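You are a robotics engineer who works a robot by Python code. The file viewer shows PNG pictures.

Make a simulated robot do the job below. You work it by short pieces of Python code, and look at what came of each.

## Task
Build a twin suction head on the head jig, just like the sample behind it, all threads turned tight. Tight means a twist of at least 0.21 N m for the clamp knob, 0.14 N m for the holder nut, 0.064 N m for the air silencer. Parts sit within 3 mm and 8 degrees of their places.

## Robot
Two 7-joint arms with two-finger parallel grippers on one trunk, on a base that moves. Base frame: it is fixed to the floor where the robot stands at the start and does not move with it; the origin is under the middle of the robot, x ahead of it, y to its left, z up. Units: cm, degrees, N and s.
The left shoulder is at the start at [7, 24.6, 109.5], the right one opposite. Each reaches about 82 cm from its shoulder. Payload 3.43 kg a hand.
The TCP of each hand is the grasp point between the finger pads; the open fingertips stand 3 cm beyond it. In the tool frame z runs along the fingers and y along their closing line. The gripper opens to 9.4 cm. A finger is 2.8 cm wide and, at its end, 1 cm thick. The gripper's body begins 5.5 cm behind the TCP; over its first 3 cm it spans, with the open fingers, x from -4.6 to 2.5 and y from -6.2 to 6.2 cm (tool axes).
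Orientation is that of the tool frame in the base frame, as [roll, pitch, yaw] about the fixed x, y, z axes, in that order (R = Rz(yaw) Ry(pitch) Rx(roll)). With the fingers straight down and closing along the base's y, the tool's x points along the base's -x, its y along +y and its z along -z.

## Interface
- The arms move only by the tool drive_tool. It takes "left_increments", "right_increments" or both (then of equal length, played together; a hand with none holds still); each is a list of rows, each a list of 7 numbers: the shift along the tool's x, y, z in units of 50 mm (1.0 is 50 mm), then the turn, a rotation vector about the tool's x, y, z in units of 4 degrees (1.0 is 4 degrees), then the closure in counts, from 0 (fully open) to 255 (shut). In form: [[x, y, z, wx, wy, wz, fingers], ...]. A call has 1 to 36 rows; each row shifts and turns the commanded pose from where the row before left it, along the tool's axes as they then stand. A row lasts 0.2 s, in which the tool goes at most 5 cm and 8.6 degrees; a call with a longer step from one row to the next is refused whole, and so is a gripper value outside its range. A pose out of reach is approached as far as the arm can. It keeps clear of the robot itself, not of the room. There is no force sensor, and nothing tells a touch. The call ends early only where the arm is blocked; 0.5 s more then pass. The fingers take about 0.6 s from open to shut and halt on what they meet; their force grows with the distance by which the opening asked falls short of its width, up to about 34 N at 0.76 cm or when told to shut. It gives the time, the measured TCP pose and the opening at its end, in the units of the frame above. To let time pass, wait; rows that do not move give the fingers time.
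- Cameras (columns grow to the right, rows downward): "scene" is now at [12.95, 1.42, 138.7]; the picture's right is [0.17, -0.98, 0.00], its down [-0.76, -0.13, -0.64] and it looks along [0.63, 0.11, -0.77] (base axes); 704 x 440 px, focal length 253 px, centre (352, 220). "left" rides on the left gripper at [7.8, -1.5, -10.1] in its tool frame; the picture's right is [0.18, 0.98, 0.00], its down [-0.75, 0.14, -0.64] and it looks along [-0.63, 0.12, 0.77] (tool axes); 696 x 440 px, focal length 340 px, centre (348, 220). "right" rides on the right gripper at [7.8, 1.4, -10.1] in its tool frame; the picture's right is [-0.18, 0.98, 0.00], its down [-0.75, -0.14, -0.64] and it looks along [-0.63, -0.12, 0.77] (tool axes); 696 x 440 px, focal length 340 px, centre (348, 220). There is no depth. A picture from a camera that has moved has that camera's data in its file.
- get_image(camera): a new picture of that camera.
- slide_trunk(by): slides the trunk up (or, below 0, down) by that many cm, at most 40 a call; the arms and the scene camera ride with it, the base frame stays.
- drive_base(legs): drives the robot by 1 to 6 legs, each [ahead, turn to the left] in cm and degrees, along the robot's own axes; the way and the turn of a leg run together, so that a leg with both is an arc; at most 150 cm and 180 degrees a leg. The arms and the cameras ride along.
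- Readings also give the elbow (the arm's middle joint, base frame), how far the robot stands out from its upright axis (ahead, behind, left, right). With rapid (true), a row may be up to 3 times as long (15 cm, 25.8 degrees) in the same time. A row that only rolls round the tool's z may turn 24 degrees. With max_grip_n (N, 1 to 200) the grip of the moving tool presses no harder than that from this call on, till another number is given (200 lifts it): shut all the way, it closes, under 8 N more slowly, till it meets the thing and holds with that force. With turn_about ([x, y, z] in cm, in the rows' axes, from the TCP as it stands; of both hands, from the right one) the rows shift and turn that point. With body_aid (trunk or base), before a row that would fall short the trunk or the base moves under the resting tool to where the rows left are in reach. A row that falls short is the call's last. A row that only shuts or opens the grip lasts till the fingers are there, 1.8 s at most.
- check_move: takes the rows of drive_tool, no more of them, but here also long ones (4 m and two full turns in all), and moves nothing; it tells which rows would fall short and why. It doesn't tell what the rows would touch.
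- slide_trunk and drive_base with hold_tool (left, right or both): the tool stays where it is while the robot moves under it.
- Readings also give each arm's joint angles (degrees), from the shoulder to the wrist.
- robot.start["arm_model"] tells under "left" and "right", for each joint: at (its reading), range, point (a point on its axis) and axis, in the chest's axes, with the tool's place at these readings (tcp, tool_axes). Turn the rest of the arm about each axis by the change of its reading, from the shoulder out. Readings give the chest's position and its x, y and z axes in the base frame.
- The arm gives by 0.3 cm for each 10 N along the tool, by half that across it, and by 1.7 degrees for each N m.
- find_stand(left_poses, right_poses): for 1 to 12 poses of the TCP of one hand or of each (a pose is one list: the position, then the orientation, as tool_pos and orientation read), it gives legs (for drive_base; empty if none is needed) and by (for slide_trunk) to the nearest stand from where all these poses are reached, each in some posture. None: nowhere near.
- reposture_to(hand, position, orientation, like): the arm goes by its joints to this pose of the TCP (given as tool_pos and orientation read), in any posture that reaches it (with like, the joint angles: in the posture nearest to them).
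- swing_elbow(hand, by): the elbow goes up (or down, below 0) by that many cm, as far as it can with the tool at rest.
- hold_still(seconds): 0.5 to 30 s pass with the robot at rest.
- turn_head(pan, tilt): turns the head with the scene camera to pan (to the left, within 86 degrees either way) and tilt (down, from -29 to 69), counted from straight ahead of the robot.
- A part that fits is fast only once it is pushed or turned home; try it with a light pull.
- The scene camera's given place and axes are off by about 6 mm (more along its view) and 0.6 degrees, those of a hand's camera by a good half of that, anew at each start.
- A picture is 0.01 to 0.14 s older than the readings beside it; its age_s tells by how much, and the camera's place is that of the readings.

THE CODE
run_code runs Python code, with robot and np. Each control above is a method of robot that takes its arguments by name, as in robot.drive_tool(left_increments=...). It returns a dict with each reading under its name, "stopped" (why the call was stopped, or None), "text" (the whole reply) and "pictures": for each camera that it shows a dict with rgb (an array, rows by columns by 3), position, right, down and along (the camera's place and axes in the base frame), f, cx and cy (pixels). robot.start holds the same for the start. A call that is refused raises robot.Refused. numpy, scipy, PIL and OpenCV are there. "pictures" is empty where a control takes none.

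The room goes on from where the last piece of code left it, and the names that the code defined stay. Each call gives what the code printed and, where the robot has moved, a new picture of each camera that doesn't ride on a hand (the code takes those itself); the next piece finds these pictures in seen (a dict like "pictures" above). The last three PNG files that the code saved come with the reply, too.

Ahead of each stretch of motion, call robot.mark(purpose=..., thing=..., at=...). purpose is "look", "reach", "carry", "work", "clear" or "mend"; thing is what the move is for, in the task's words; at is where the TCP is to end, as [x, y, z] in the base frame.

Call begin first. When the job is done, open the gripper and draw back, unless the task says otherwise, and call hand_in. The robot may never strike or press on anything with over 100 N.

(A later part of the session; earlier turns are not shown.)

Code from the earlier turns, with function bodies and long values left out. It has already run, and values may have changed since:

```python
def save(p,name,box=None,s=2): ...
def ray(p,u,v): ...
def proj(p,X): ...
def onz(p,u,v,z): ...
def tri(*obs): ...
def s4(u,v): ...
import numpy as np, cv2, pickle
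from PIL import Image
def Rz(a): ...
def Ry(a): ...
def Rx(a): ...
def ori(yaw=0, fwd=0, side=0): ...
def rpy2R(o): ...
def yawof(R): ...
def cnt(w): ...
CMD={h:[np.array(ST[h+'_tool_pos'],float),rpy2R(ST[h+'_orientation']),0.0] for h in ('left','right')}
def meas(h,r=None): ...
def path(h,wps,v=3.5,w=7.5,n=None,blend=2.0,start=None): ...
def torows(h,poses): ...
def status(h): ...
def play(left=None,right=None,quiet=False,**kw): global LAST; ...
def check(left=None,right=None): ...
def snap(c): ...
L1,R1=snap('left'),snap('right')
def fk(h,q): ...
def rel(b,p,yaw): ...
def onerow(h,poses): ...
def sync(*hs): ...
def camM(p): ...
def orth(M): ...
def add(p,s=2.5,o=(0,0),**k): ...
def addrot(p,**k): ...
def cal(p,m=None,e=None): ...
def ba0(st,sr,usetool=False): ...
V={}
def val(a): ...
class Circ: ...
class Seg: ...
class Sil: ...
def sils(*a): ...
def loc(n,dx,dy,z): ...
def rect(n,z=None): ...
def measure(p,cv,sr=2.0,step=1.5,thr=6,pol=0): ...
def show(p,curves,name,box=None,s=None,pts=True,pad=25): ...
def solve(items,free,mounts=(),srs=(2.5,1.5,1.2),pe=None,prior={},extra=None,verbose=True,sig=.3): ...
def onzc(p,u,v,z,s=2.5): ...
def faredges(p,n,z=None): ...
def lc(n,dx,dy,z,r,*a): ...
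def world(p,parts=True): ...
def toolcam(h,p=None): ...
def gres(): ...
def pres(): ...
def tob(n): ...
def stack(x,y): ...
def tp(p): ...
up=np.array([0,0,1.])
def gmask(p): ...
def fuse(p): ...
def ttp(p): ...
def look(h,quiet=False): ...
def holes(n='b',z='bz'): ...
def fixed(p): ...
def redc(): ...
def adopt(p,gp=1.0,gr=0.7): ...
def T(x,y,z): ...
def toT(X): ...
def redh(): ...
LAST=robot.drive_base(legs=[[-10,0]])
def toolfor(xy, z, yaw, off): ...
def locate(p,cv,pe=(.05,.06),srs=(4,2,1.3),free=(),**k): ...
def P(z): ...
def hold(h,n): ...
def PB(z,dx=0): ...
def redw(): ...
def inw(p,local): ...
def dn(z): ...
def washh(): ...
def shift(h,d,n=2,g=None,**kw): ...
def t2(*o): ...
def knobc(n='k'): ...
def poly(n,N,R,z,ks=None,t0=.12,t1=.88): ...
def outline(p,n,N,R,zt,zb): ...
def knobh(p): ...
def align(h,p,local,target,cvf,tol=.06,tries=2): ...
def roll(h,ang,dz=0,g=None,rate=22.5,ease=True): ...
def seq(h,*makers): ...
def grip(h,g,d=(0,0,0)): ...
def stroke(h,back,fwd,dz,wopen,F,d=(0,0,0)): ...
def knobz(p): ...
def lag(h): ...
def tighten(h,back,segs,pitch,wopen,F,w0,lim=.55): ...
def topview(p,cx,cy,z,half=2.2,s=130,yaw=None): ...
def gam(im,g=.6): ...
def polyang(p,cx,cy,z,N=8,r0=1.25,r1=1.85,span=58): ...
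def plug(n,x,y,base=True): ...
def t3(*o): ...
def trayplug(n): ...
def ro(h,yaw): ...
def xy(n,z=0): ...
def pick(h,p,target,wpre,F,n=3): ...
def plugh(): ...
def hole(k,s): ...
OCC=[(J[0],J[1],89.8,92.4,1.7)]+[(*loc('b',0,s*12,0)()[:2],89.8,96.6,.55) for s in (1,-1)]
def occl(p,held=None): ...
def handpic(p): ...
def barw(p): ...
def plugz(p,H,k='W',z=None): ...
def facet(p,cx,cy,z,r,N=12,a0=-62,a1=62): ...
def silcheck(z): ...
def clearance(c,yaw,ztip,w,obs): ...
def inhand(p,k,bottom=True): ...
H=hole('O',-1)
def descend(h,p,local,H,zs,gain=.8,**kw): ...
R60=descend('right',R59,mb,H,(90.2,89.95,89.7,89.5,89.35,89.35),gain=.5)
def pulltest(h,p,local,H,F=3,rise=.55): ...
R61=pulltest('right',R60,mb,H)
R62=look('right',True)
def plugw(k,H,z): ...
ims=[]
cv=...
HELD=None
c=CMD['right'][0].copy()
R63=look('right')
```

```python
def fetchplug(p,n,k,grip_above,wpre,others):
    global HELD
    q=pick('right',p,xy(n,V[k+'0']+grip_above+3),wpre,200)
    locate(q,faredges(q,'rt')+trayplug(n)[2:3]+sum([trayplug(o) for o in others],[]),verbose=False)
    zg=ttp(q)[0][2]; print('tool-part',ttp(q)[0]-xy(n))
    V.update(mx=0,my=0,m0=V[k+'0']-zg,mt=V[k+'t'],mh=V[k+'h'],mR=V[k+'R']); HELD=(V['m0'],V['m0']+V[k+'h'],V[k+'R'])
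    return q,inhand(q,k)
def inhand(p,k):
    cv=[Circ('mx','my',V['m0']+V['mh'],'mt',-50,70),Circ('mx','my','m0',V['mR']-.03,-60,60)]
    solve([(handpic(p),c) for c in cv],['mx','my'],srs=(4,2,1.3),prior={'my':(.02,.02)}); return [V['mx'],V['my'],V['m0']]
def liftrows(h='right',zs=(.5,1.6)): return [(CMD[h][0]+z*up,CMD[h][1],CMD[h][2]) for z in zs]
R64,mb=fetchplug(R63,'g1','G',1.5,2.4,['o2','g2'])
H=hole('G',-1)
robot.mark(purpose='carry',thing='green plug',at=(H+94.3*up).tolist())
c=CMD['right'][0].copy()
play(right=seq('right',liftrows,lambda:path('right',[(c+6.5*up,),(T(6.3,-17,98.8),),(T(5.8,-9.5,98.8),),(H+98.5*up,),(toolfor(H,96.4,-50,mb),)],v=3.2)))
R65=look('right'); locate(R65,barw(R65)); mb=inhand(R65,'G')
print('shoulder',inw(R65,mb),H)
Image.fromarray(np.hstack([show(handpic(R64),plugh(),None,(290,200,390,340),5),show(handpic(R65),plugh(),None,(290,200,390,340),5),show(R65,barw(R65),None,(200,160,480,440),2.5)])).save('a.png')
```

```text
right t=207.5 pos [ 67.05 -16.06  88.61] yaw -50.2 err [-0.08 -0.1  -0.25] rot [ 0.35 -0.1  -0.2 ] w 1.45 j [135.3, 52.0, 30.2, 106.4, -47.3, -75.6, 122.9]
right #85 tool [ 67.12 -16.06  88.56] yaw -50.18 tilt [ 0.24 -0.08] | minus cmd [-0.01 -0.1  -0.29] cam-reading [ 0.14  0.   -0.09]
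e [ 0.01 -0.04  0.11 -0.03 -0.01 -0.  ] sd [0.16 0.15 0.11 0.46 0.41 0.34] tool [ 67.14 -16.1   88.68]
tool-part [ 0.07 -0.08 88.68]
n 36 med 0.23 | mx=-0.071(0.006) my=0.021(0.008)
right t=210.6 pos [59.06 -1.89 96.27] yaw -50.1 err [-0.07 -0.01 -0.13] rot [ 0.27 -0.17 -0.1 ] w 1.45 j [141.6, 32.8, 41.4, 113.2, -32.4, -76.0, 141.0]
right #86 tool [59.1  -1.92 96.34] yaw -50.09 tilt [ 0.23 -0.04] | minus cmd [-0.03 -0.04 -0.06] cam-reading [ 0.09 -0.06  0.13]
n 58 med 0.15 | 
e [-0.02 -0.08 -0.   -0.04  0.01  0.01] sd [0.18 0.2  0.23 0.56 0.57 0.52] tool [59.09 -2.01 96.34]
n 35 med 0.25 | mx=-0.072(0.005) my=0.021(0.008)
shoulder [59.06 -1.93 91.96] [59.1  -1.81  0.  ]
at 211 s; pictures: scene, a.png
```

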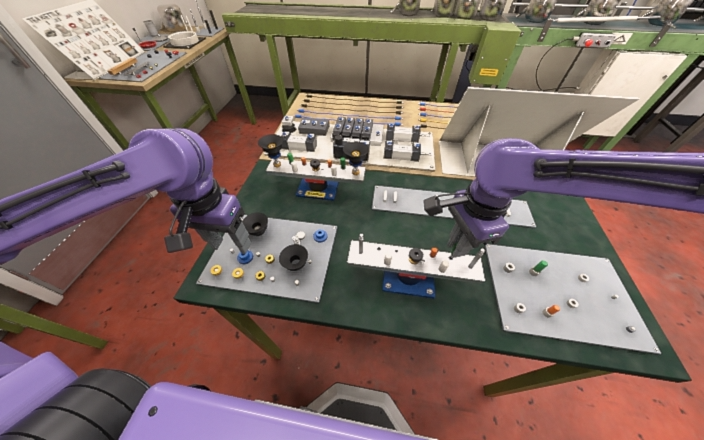

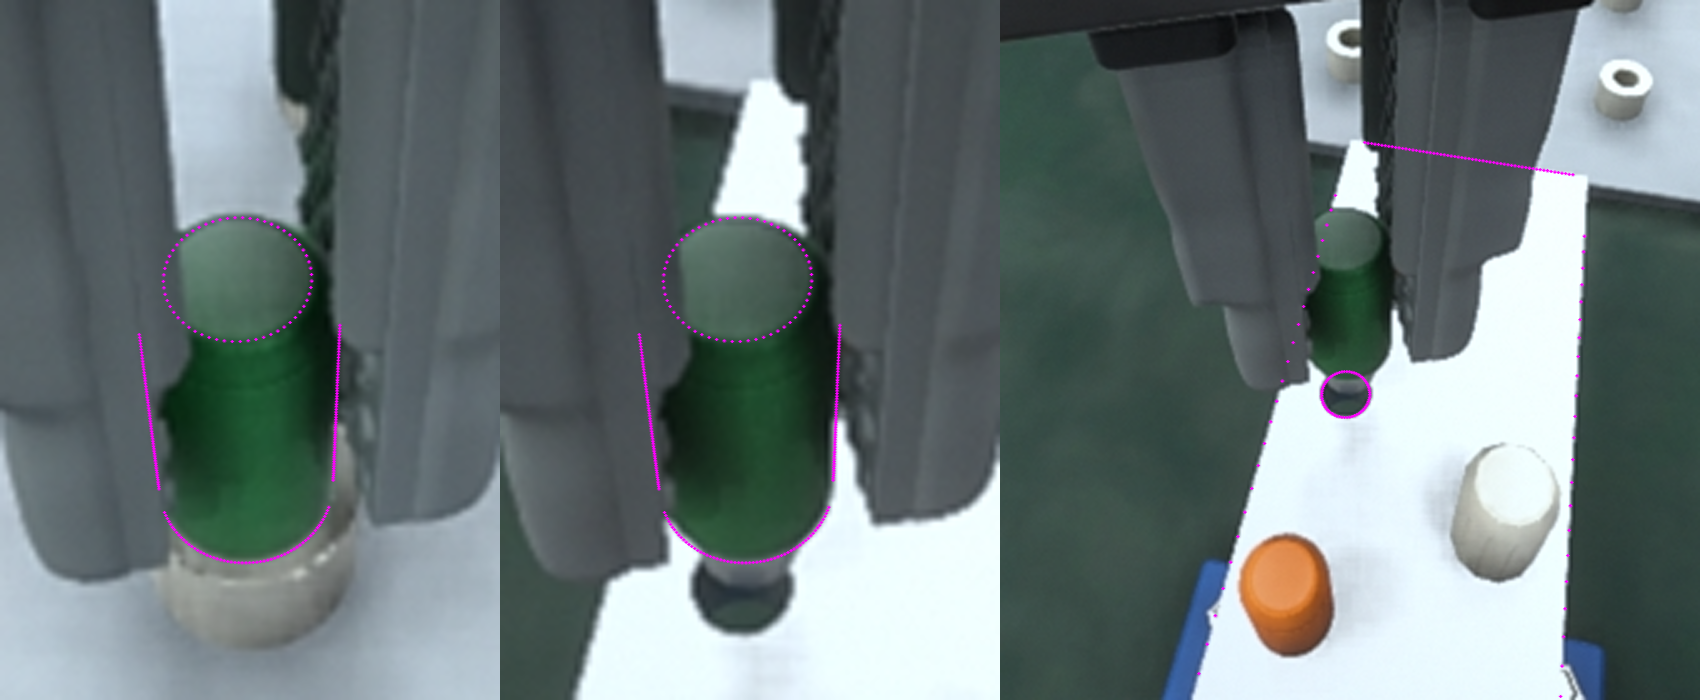

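```python
R66,e=align('right',R65,mb,H+91.45*up,barw,tol=.08)
R67=descend('right',R66,mb,H,(91.25,91.0,90.75,90.5),gain=.6)
if inw(R67,mb)[2]<90.7:
    robot.mark(purpose='work',thing='green plug',at=(H+94.2*up).tolist())
    AIM=89.05
    R68=descend('right',R67,mb,H,(90.2,89.9,89.6,89.3,AIM,AIM),gain=.5); plugz(R68,H,'G',z=93.1)
    Image.fromarray(np.hstack([show(handpic(p),plugh(),None,(290,200,390,340),6) for p in (R67,R68)])).save('a.png')
```

```text
e [-0.02 -0.15  0.04 -0.06  0.01 -0.01] sd [0.18 0.19 0.22 0.56 0.57 0.51] tool [59.22 -1.92 95.83]
left to go [-0.09  0.03 -0.01]
e [-0.04 -0.09  0.02 -0.04  0.02  0.  ] sd [0.18 0.19 0.22 0.56 0.57 0.5 ] tool [59.2  -1.85 95.79]
left to go [-0.06 -0.04  0.03]
e [-0.08 -0.02 -0.02 -0.01  0.03 -0.  ] sd [0.24 0.48 0.49 0.6  0.57 0.53] tool [59.11 -1.85 95.12]
aim 90.5 is 90.75 off [-0.02  0.05] w 1.45
at 213 s; pictures: scene
```

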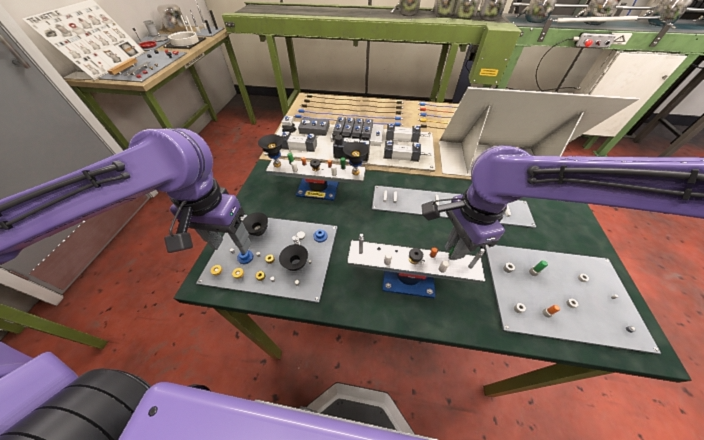

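```python
print(LAST['right_tool_pos'],CMD['right'][0],[ (p['id'],tp(p)[0]-p['cmd'][0]) for p in (R65,R66,R67)])
sh=[Circ('mx','my',V['m0']-L_,.38,-70,70) for L_ in (1.0,1.5)]
Image.fromarray(np.hstack([gam(show(handpic(p),sh,None,(310,275,370,345),9)) for p in (R65,R66,R67)])).save('a.png')
_=show(R67,barw(R67)+[holes()[5]],'b.png',(200,160,480,440),3.5)
```

```text
[59.19, -1.9, 95.12] [59.05 -1.76 94.97] [(86, array([-0.03, -0.04, -0.06])), (88, array([ 0.15, -0.01, -0.11])), (89, array([ 0.14, -0.06,  0.18]))]
b.png box (200, 160, 480, 440) s 3.5
at 213 s; pictures: a.png, b.png
```

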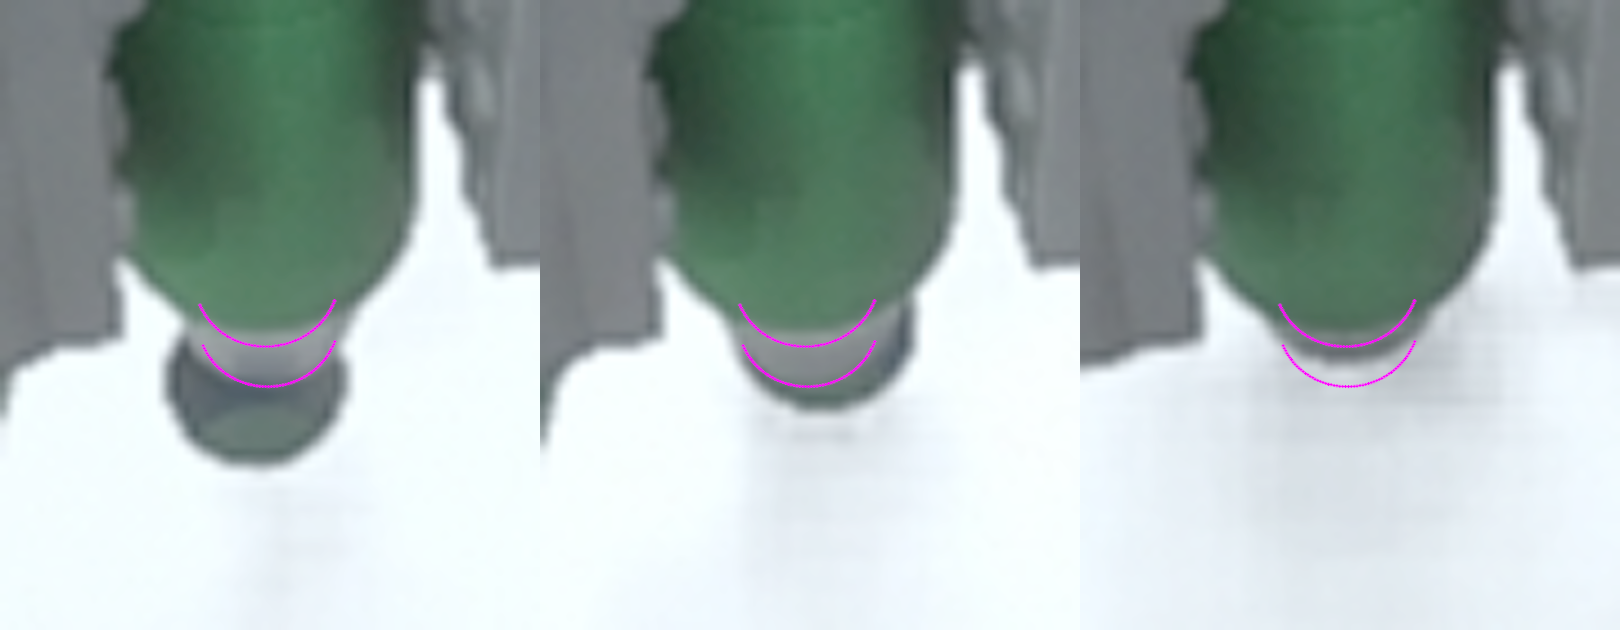

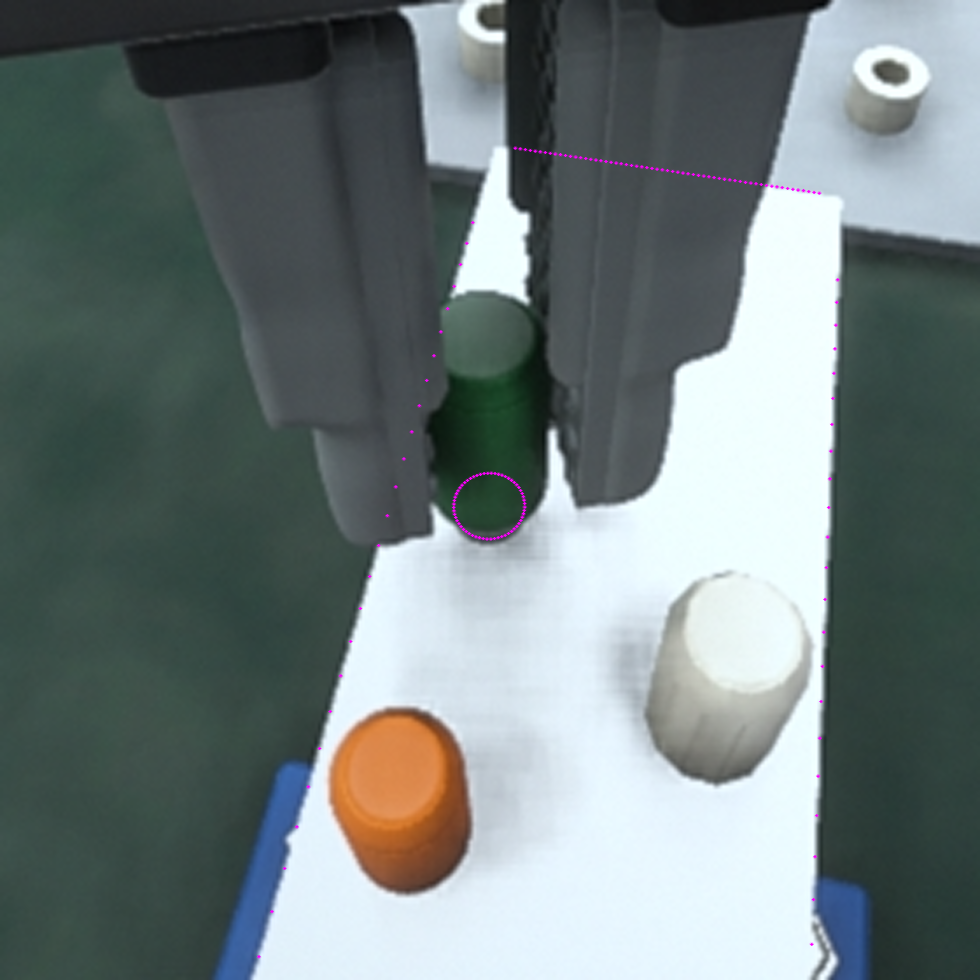

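```python
EXTRA=[]
for s in (1,-1):
    h=hole('W',s); EXTRA.append((h,Circ(h[0],h[1],V['bz']+2.8,.59,-70,70))); EXTRA.append((h,Circ(h[0],h[1],V['bz'],.78,-60,60)))
_barw=barw
def barw(p):
    out=_barw(p); m=p['mask']; g=gmask(p); c=cal(p); keep=list(OCC)
    for h,cv in EXTRA:
        OCC[:]=[o for o in keep if np.hypot(o[0]-h[0],o[1]-h[1])>.3]; q=occl(dict(p),HELD); OCC[:]=keep
        uv=proj(c,cv(cv.ts(12),c['position']))
        if (uv[:,0]>5).all() and (uv[:,0]<690).all() and (uv[:,1]>5).all() and (uv[:,1]<434).all() and q['mask'][uv[:,1].astype(int),uv[:,0].astype(int)].all():
            cv2.polylines(m,[np.round(proj(c,cv(cv.ts(30),c['position']))).astype(np.int32)],False,1,9); out.append(cv)
    return out
locate(R67,barw(R67)); print(inw(R67,mb))
robot.mark(purpose='work',thing='green plug',at=(H+94.2*up).tolist())
AIM=89.1
R68=descend('right',R67,mb,H,(90.45,90.1,89.75,89.4,AIM,AIM),gain=.3); z1=plugz(R68,H,'G',z=93.1)
pre=inw(R68,mb)[2]-AIM
c=CMD['right'][0].copy(); play(right=[(c+z*up,CMD['right'][1],255) for z in (pre*.5,pre,pre+.15)],quiet=True)
R69=look('right'); locate(R69,barw(R69)); print(inw(R69,mb)); z2=plugz(R69,H,'G')
Image.fromarray(np.hstack([show(p,plugw('G',H,89.8),None,(290,200,390,340),6) for p in (R68,R69)])).save('a.png')
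```

```text
n 68 med 0.32 | 
e [-0.07 -0.07  0.02  0.    0.03 -0.  ] sd [0.16 0.17 0.27 0.56 0.56 0.53] tool [59.12 -1.89 95.16]
[59.09 -1.81 90.78]
e [-0.01 -0.14  0.04 -0.05  0.   -0.  ] sd [0.17 0.21 0.48 0.57 0.58 0.6 ] tool [59.1  -1.89 94.09]
aim 89.1 is 89.71 off [-0. -0.] w 1.45
plug top 93.042 above bar 3.243
right #91 tool [59.2  -1.76 94.02] yaw -50.07 tilt [ 0.08 -0.09] | minus cmd [ 0.15 -0.   -0.03] cam-reading [ 0.16 -0.15  0.04]
n 44 med 0.51 | 
e [-0.04 -0.14  0.08 -0.03  0.02 -0.01] sd [0.15 0.21 0.45 0.57 0.58 0.6 ] tool [59.15 -1.91 94.1 ]
[59.13 -1.84 89.72]
plug top 93.112 above bar 3.313
at 215 s; pictures: scene, a.png
```

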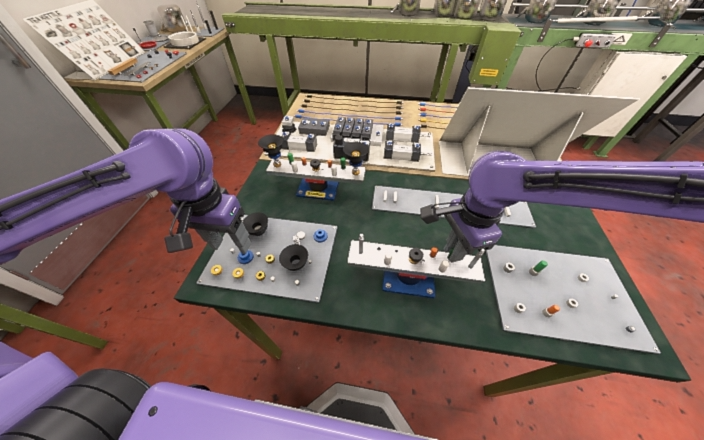

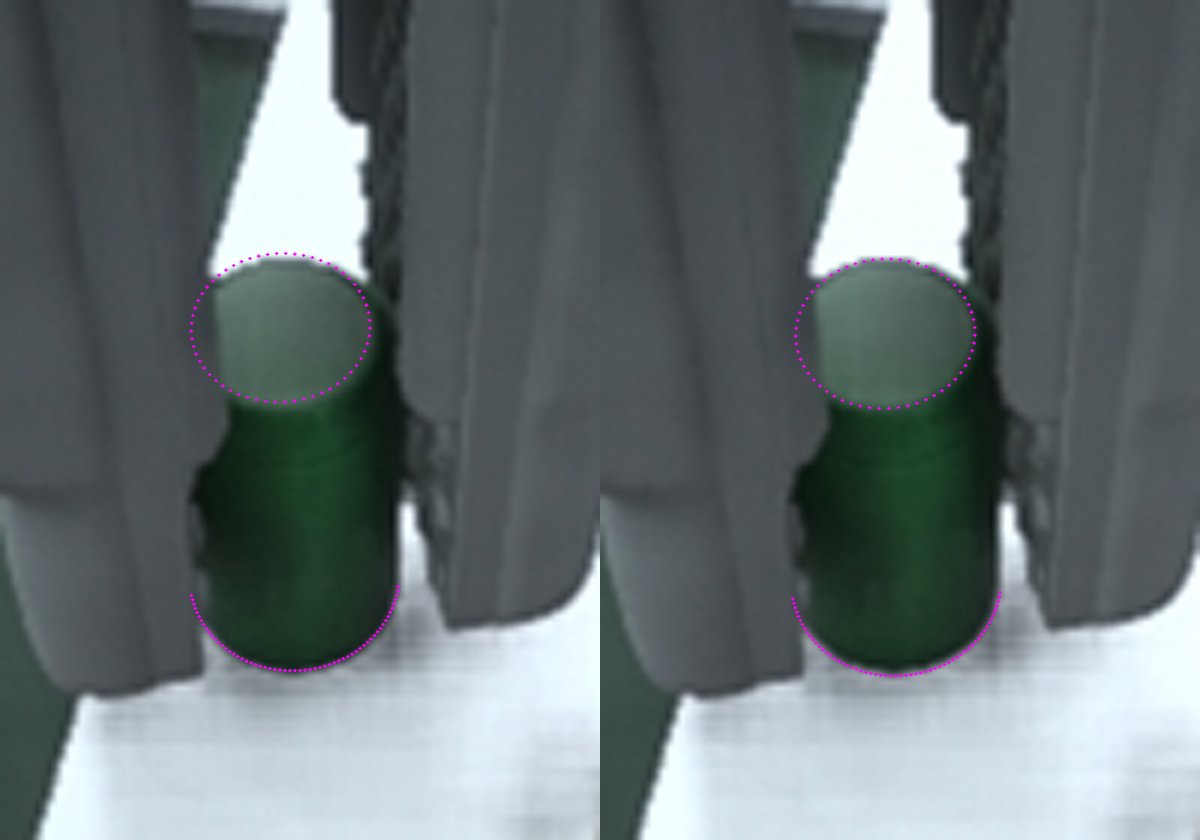

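```python
shift('right',[0,0,.2])
R70=look('right'); locate(R70,barw(R70)); print(inw(R70,mb)); z2=plugz(R70,H,'G')
def flow(p,q,box):
    a=p['rgb'][box[1]:box[3],box[0]:box[2]].mean(2).astype(np.float32); b=q['rgb'][box[1]:box[3],box[0]:box[2]].mean(2).astype(np.float32)
    return cv2.findTransformECC(a,b,np.eye(2,3,dtype=np.float32),cv2.MOTION_TRANSLATION)[1][:,2]
for a,b in ((R67,R68),(R68,R69),(R69,R70)): print(flow(a,b,(280,350,350,430)),flow(a,b,(385,310,450,400)))
Image.fromarray(np.hstack([show(p,plugw('G',H,89.8),None,(270,200,470,440),4) for p in (R68,R70)])).save('a.png')
```

```text
right #92 tool [59.21 -1.76 94.02] yaw -50.08 tilt [ 0.13 -0.01] | minus cmd [ 0.15 -0.   -0.22] cam-reading [ 0.16 -0.15  0.03]
n 41 med 0.48 | 
e [-0.04 -0.14  0.08 -0.03  0.02 -0.01] sd [0.15 0.21 0.46 0.57 0.58 0.6 ] tool [59.16 -1.91 94.1 ]
[59.13 -1.84 89.72]
plug top 93.122 above bar 3.323
[-2.57 -7.05] [ 4.27 -7.12]
[0.18 0.09] [0.04 0.26]
[0.04 0.03] [-0.    0.15]
at 216 s; pictures: scene, a.png
```

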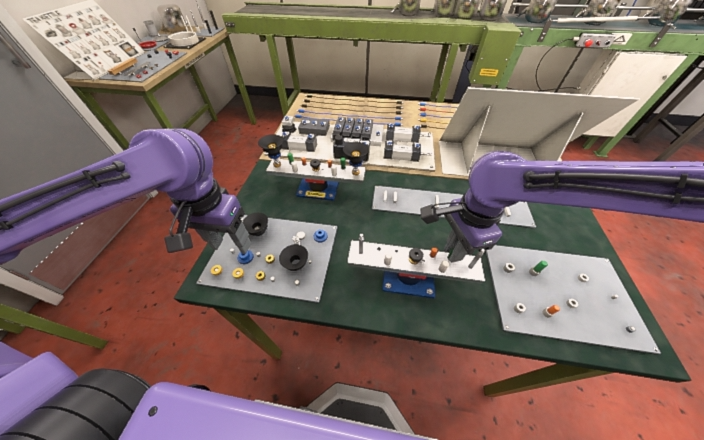

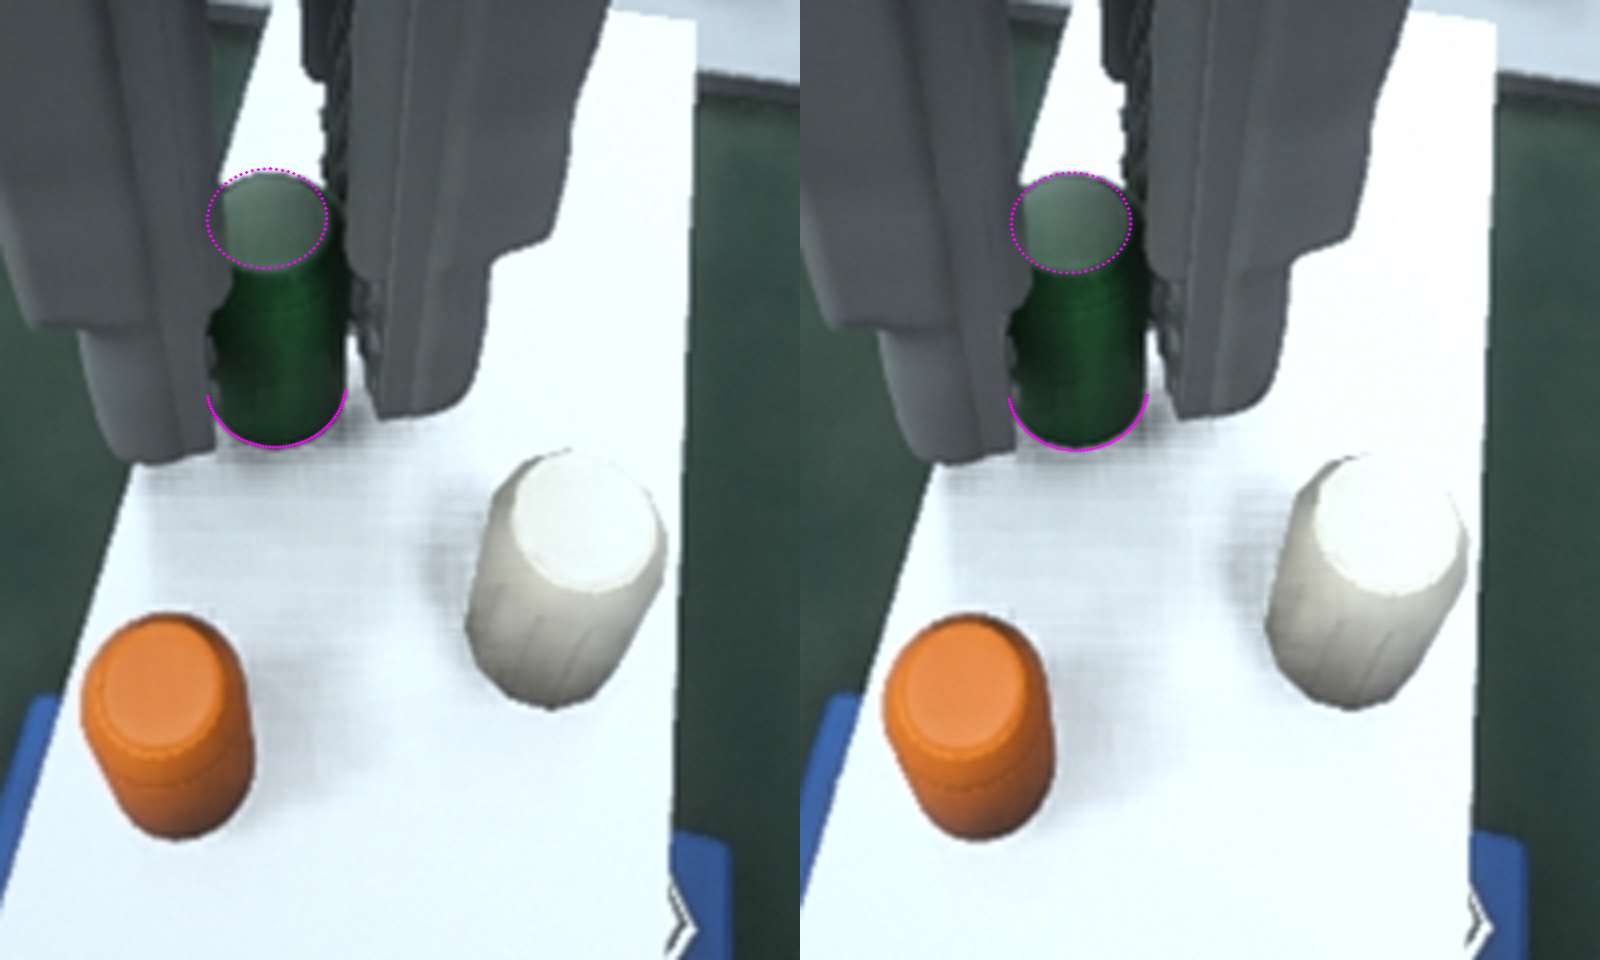

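```python
shift('right',[0,0,.25])
R71=look('right'); locate(R71,barw(R71)); print(inw(R71,mb)); z2=plugz(R71,H,'G')
for a,b in ((R70,R71),): print(flow(a,b,(280,350,350,430)),flow(a,b,(385,310,450,400)))
```

```text
right #93 tool [59.19 -1.75 94.03] yaw -50.21 tilt [0.15 0.13] | minus cmd [ 0.14  0.01 -0.47] cam-reading [ 0.1  -0.13  0.04]
n 37 med 0.26 | 
e [-0.05 -0.15  0.06 -0.04  0.01 -0.01] sd [0.15 0.21 0.47 0.57 0.57 0.6 ] tool [59.14 -1.91 94.1 ]
[59.1  -1.83 89.72]
plug top 93.085 above bar 3.286
[0.08 0.1 ] [0.03 0.07]
at 217 s; pictures: scene
```

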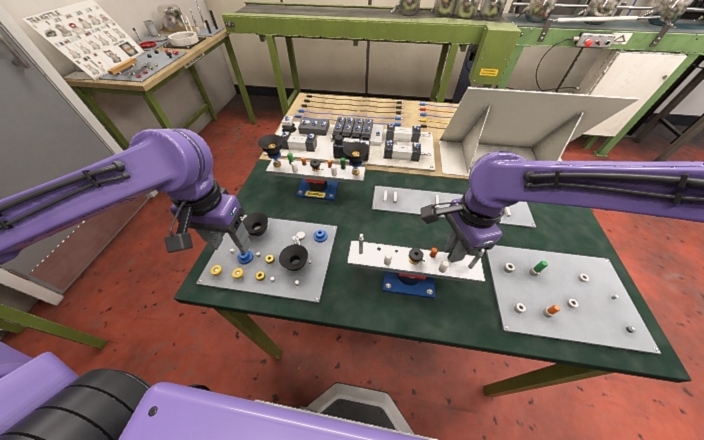

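```python
OCC.append((H[0],H[1],89.8,93.1,.8)); HELD=None
robot.mark(purpose='clear',thing='green plug',at=(H+98*up).tolist())
c=CMD['right'][0]-.33*up; O=CMD['right'][1]
w=[(c,O,255),(c,O,cnt(2.2))]; w+=path('right',[(c+3.2*up,)],start=w[-1],n=2)
play(right=w,quiet=True)
R72=look('right'); locate(R72,barw(R72)); plugz(R72,H,'G',z=93.1); adopt(R72,.5,.3)
robot.mark(purpose='reach',thing='orange plug',at=xy('o2',88.1).tolist())
play(right=path('right',[(T(5,-10,100.5),ori(-35)),(T(3,-19,99.5),ori(0),cnt(2.8)),(xy('o2',93.5),ori(62)),(xy('o2',90.2),ori(75))],v=3.4,w=8.4))
R73=look('right')
locate(R73,faredges(R73,'rt')+trayplug('o2')+trayplug('g2'))
_=show(R73,faredges(R73,'rt')+trayplug('o2')+trayplug('g2'),'a.png',(100,130,600,440),3)
```

```text
right #94 tool [59.06 -1.75 97.29] yaw -50.09 tilt [0.25 0.12] | minus cmd [ 0.    0.01 -0.08] cam-reading [ 0.31  0.01 -0.08]
n 92 med 0.24 | 
e [-0.02 -0.09  0.05 -0.01  0.01 -0.02] sd [0.17 0.16 0.21 0.52 0.54 0.5 ] tool [59.03 -1.85 97.34]
plug top 93.189 above bar 3.39
right t=221.8 pos [ 59.44 -24.56  90.05] yaw 75.1 err [ 0.12  0.14 -0.15] rot [-0.22 -0.05  0.1 ] w 2.84 j [137.4, 90.8, 42.0, 125.2, -55.6, -109.5, 11.2]
right #95 tool [ 59.48 -24.57  90.  ] yaw 75.03 tilt [-0.16 -0.01] | minus cmd [ 0.16  0.13 -0.2 ] cam-reading [ 0.08 -0.03 -0.1 ]
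n 145 med 0.10 | 
e [-0.09 -0.01  0.02  0.03  0.09 -0.04] sd [0.11 0.13 0.14 0.42 0.32 0.34] tool [ 59.38 -24.58  90.02]
a.png box (100, 130, 600, 440) s 3
at 222 s; pictures: scene, a.png
```

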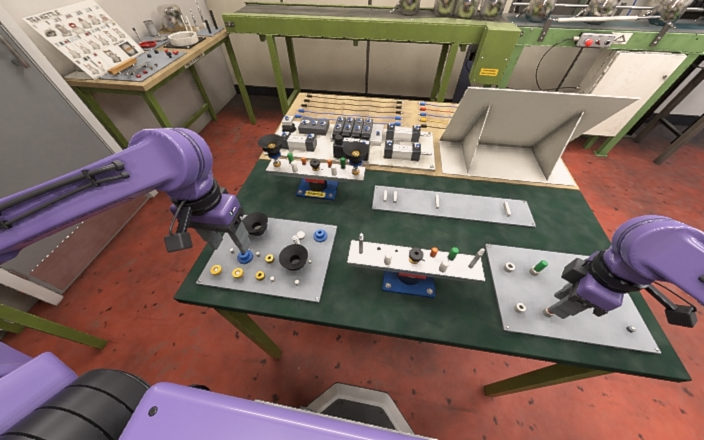

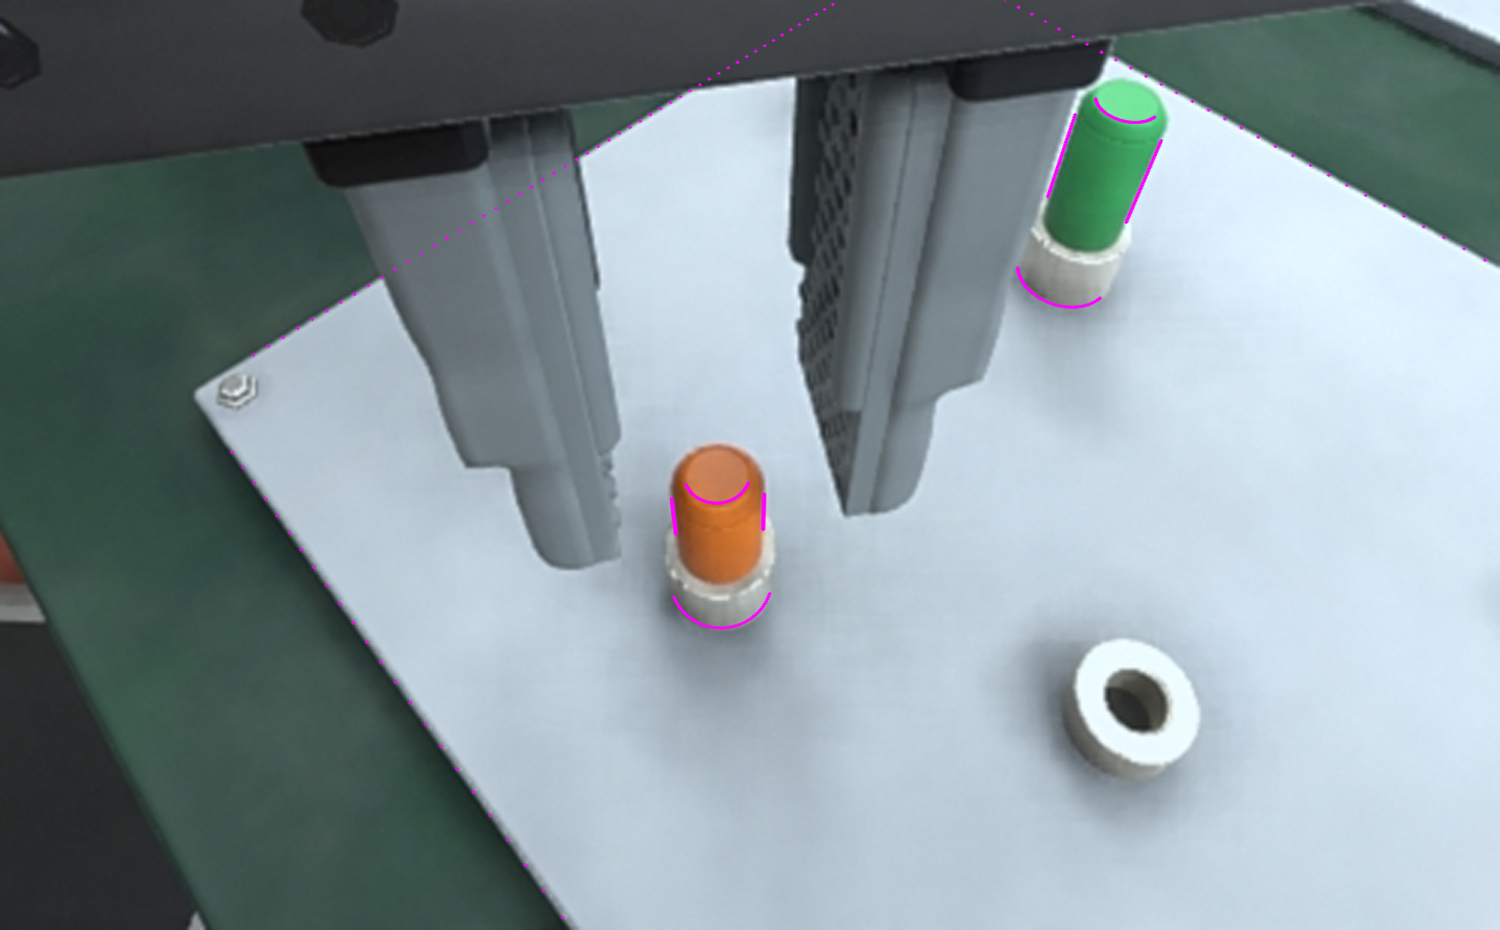

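```python
R74,mb=fetchplug(R73,'o2','O',.85,2.2,['g2'])
H=hole('O',1)
robot.mark(purpose='carry',thing='orange plug',at=(H+93.7*up).tolist())
c=CMD['right'][0].copy()
play(right=seq('right',liftrows,lambda:path('right',[(c+7*up,),(T(-6,-17,99.3),),(T(-4.5,-6,99.6),),(H+99.2*up,),(toolfor(H,95.8,75,mb),)],v=3.4)))
R75=look('right'); locate(R75,barw(R75)); mb=inhand(R75,'O')
print('shoulder',inw(R75,mb),H)
Image.fromarray(np.hstack([show(handpic(R74),plugh(),None,(290,200,390,340),5),show(handpic(R75),plugh(),None,(290,200,390,340),5),show(R75,barw(R75),None,(200,160,480,440),2.5)])).save('a.png')
```

```text
right t=223.4 pos [ 59.26 -24.7   88.21] yaw 75.0 err [ 0.    0.12 -0.06] rot [ 0.04 -0.22 -0.  ] w 1.23 j [135.9, 91.5, 40.4, 125.4, -59.6, -106.0, 9.2]
right #96 tool [ 59.32 -24.74  88.23] yaw 74.99 tilt [ 0.05 -0.2 ] | minus cmd [ 0.06  0.08 -0.04] cam-reading [ 0.13 -0.09  0.05]
e [-0.04  0.01 -0.04 -0.02  0.07 -0.03] sd [0.16 0.16 0.15 0.5  0.37 0.41] tool [ 59.27 -24.74  88.19]
tool-part [-0.05 -0.04 88.19]
n 23 med 0.12 | mx=0.032(0.005) my=0.022(0.010)
right t=227.6 pos [55.63  9.62 95.61] yaw 75.0 err [ 0.09 -0.01 -0.19] rot [ 0.04 -0.22 -0.  ] w 1.23 j [122.8, 21.0, 63.3, 102.7, -37.2, -85.4, 35.9]
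right #97 tool [55.66  9.65 95.58] yaw 75.04 tilt [ 0.06 -0.14] | minus cmd [ 0.12  0.01 -0.22] cam-reading [ 0.06  0.05 -0.07]
n 135 med 0.10 | 
e [-0.05 -0.02  0.09  0.    0.03  0.  ] sd [0.16 0.14 0.18 0.47 0.52 0.41] tool [55.61  9.63 95.67]
n 24 med 0.17 | mx=0.025(0.005) my=0.019(0.008)
shoulder [55.6   9.66 91.72] [55.53  9.67  0.  ]
at 228 s; pictures: scene, a.png
```

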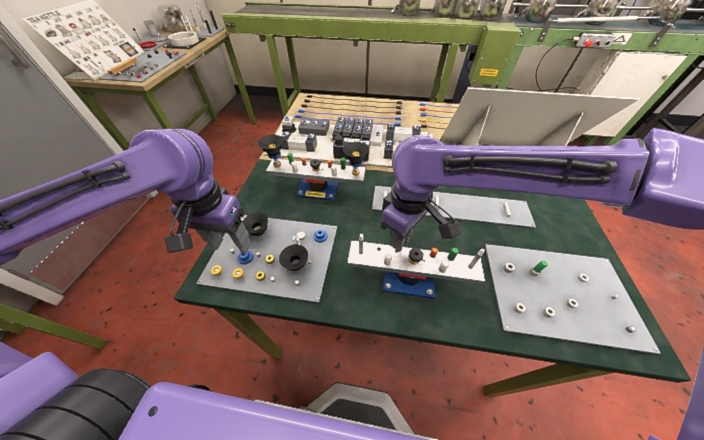

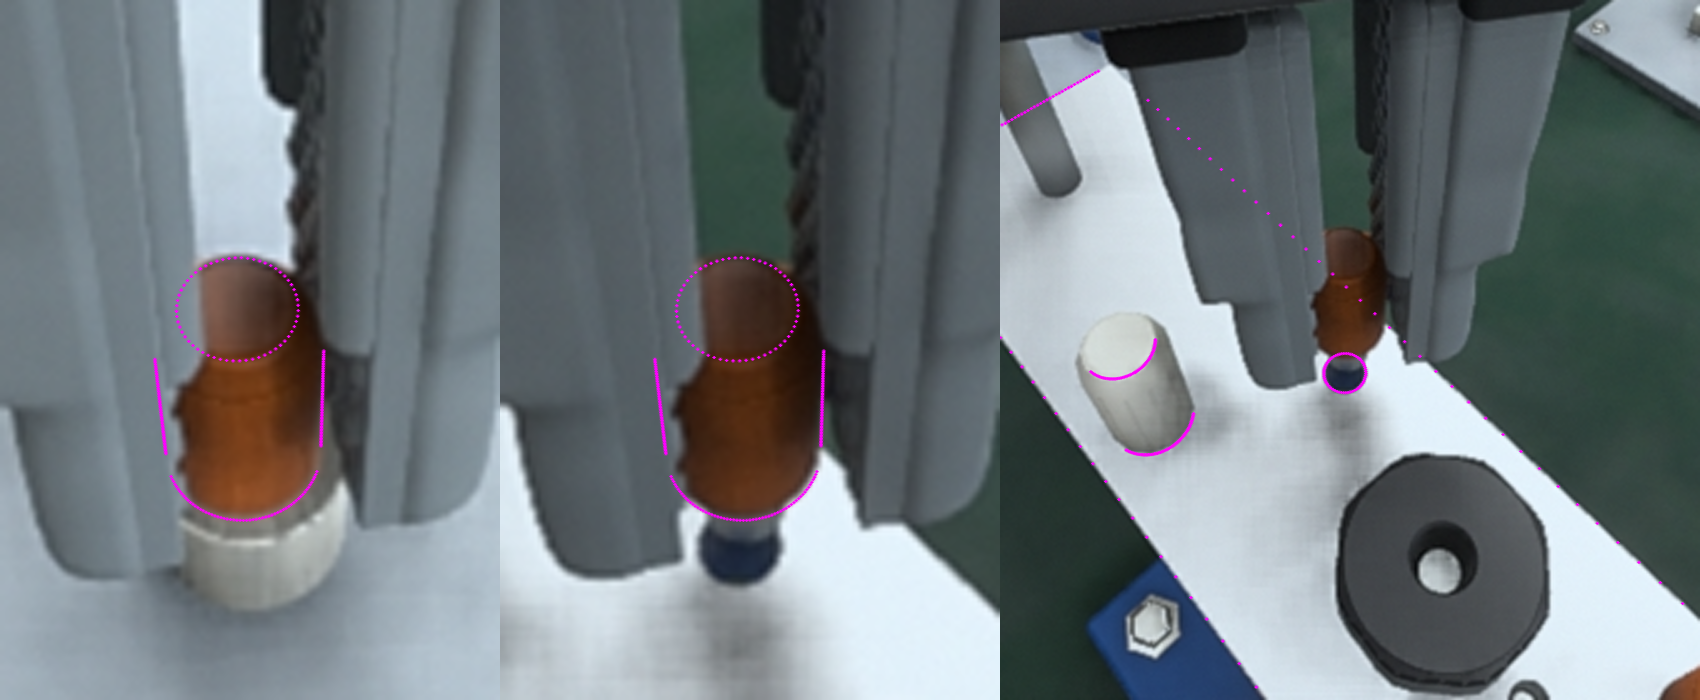

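```python
off0=ttp(R75)[0]-CMD['right'][0]
def load(p): d=ttp(p)[0]-p['cmd'][0]-off0; print('   load N',(d*[67,67,33]).round(0)); return d
R76=descend('right',R75,mb,H,(91.45,91.2,90.95,90.7,90.5),gain=.9); d=load(R76)
if d[2]<.4:
    robot.mark(purpose='work',thing='orange plug',at=(H+93.7*up).tolist())
    R77=descend('right',R76,mb,H,(90.25,90.05,89.95),gain=0); d=load(R77)
    R78=descend('right',R77,mb,H,(89.7,89.4,89.15,89.15),gain=0); d=load(R78); plugz(R78,H,'O',z=92.1)
    Image.fromarray(np.hstack([show(p,plugw('O',H,89.8),None,(290,200,390,340),6) for p in (R76,R77,R78)])).save('a.png')
```

```text
e [-0.08 -0.01 -0.   -0.02  0.04  0.  ] sd [0.15 0.14 0.18 0.46 0.52 0.42] tool [55.56  9.65 94.48]
aim 90.5 is 90.53 off [0.02 0.01] w 1.23
   load N [2. 1. 1.]
e [-0.   -0.01  0.05  0.    0.02 -0.01] sd [0.15 0.14 0.17 0.46 0.52 0.42] tool [55.54  9.66 93.92]
aim 89.95 is 89.97 off [0.01 0.02] w 1.23
   load N [-0.  1.  2.]
e [-0.04 -0.01  0.05  0.02  0.04  0.  ] sd [0.14 0.13 0.17 0.45 0.52 0.42] tool [55.52  9.61 93.77]
aim 89.15 is 89.83 off [-0.   -0.03] w 1.23
   load N [-1. -2. 24.]
plug top 92.093 above bar 2.294
at 231 s; pictures: scene, a.png
```

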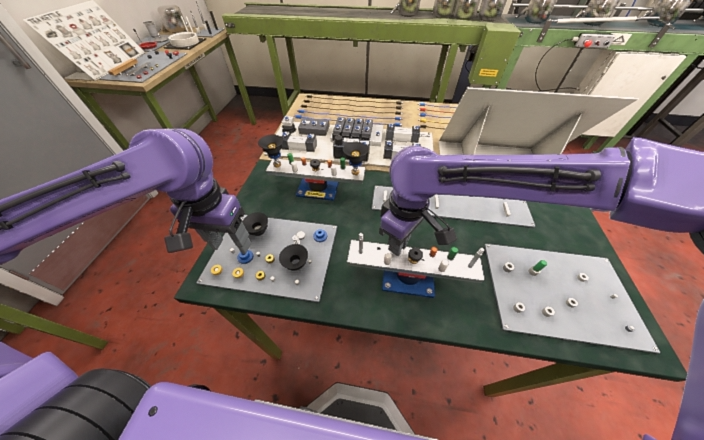

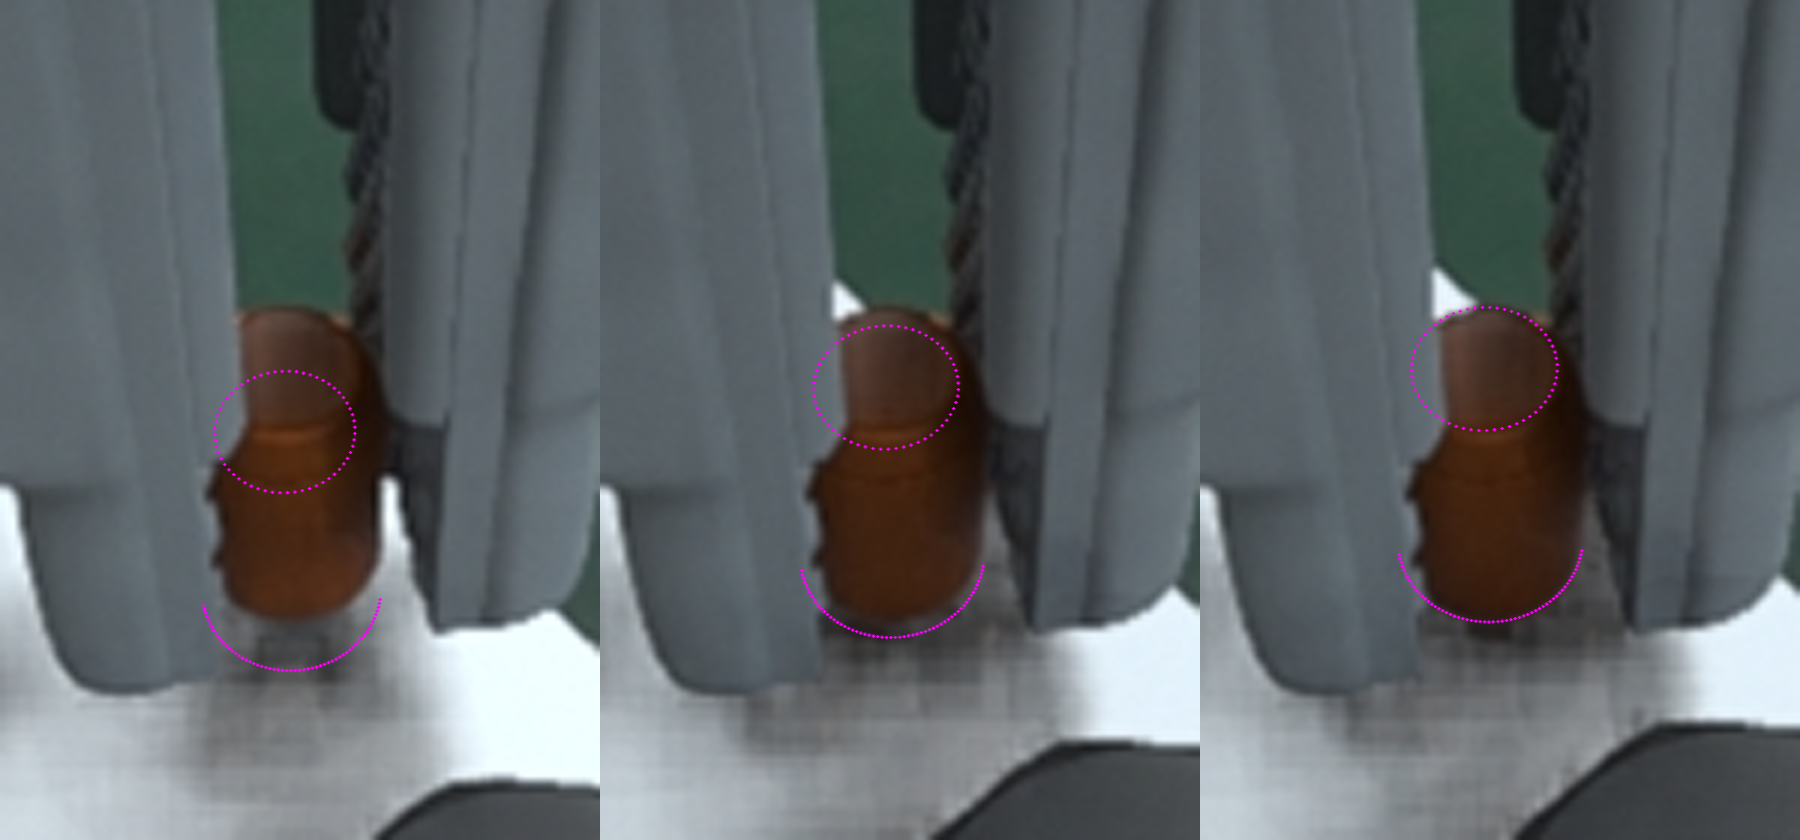

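```python
pre=d[2]; c=CMD['right'][0].copy()
play(right=[(c+z*up,CMD['right'][1],255) for z in (pre*.5,pre,pre+.2)],quiet=True)
R79=look('right'); locate(R79,barw(R79)); print(inw(R79,mb)); d=load(R79); plugz(R79,H,'O')
print(flow(R78,R79,(330,340,430,435)))
```

```text
right #101 tool [55.58  9.64 93.74] yaw 75.00 tilt [-0.19 -0.14] | minus cmd [ 0.11 -0.01 -0.37] cam-reading [0.14 0.04 0.02]
n 120 med 0.12 | 
e [-0.04 -0.02  0.03  0.03  0.05 -0.02] sd [0.14 0.14 0.17 0.46 0.52 0.43] tool [55.53  9.62 93.77]
[55.52  9.64 89.83]
   load N [-1. -1. -7.]
plug top 92.106 above bar 2.307
[-0.33  0.3 ]
at 232 s; pictures: scene
```

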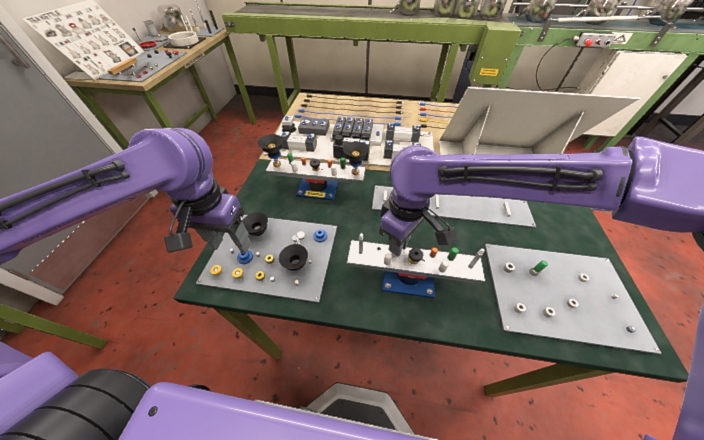

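```python
robot.mark(purpose='clear',thing='orange plug',at=(H+97*up).tolist())
play(right=grip('right',cnt(1.95))*2)
R80=look('right'); locate(R80,barw(R80)); d=load(R80); print(ttp(R80)[0]-ttp(R79)[0]); plugz(R80,H,'O')
OCC.append((H[0],H[1],89.8,92.1,.7)); HELD=None
H=hole('O',-1); obs=[o for o in OCC if np.hypot(o[0]-H[0],o[1]-H[1])>.3]
print([(y,round(clearance(H,y,90.7,2.0,obs),2)) for y in range(90,170,5)])
```

```text
right t=232.5 pos [55.59  9.7  94.1 ] yaw 75.0 err [ 0.12  0.05 -0.01] rot [-0.24 -0.14  0.  ] w 1.95 j [121.2, 20.4, 62.7, 102.7, -39.3, -83.9, 36.1]
right #102 tool [55.63  9.78 94.08] yaw 74.97 tilt [-0.21 -0.11] | minus cmd [ 0.16  0.13 -0.03] cam-reading [ 0.08  0.16 -0.05]
n 103 med 0.10 | 
e [-0.03 -0.02  0.    0.03  0.03  0.01] sd [0.16 0.15 0.18 0.48 0.55 0.42] tool [55.6   9.77 94.08]
   load N [4. 9. 4.]
[0.07 0.14 0.31]
plug top 92.126 above bar 2.327
[(90, np.float64(0.26)), (95, np.float64(0.34)), (100, np.float64(0.19)), (105, np.float64(0.1)), (110, np.float64(0.1)), (115, np.float64(0.18)), (120, np.float64(0.29)), (125, np.float64(0.38)), (130, np.float64(0.44)), (135, np.float64(0.47)), (140, np.float64(0.47)), (145, np.float64(0.44)), (150, np.float64(0.38)), (155, np.float64(0.3)), (160, np.float64(0.19)), (165, np.float64(-0.03))]
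at 233 s; pictures: scene
```

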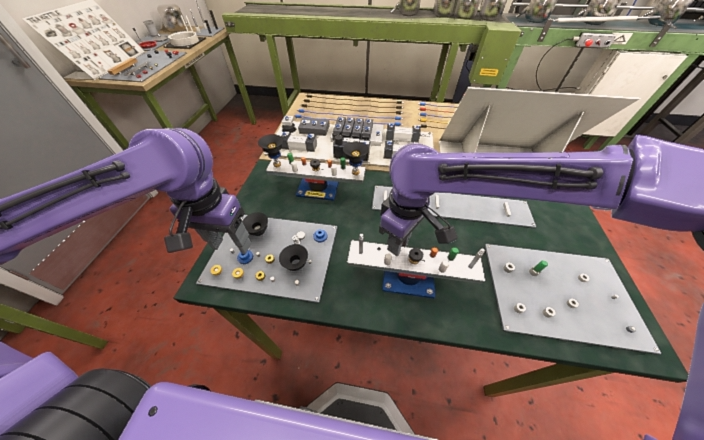

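```python
adopt(R80,.6,.4); c=CMD['right'][0].copy()
robot.mark(purpose='mend',thing='orange plug',at=(H+93.7*up).tolist())
play(right=seq('right',lambda:path('right',[(c+2.4*up,)],n=2),lambda:path('right',[(T(1.6,0,97.6),ori(106)),(H+96.6*up,ori(137),cnt(2.05))],v=2.5,w=8.4)))
R81=look('right'); locate(R81,barw(R81))
V.update(tx=H[0],ty=H[1],tz=92.1)
cv=[Circ('tx','ty','tz',V['Ot'],-70,70),Circ('tx','ty','tz',V['Ot'],140,220)]+sils('tx','ty',90.1,91.5,V['OR'])+[Circ('tx','ty',V['bz'],V['OR'],-60,60)]
R81.pop('fl'); solve([(R81,c) for c in cv],['tx','ty'],srs=(3,2,1.3)); print(H)
_=show(R81,cv+barw(R81),'a.png',(200,160,480,440),3.5)
```

```text
right t=235.7 pos [57.88  2.1  96.47] yaw 137.1 err [-0.04  0.1  -0.13] rot [-0.07 -0.07  0.1 ] w 2.05 j [113.5, 39.2, 74.3, 110.2, -42.1, -100.7, -22.3]
right #103 tool [57.96  2.09 96.53] yaw 137.16 tilt [-0.14 -0.07] | minus cmd [ 0.05  0.09 -0.07] cam-reading [ 0.17 -0.02  0.12]
n 100 med 0.16 | 
e [-0.05  0.    0.04 -0.02 -0.02  0.03] sd [0.16 0.17 0.2  0.49 0.53 0.41] tool [57.91  2.09 96.57]
n 52 med 0.12 | tx=57.887(0.005) ty=2.079(0.005)
[57.92  2.    0.  ]
a.png box (200, 160, 480, 440) s 3.5
at 236 s; pictures: scene, a.png
```

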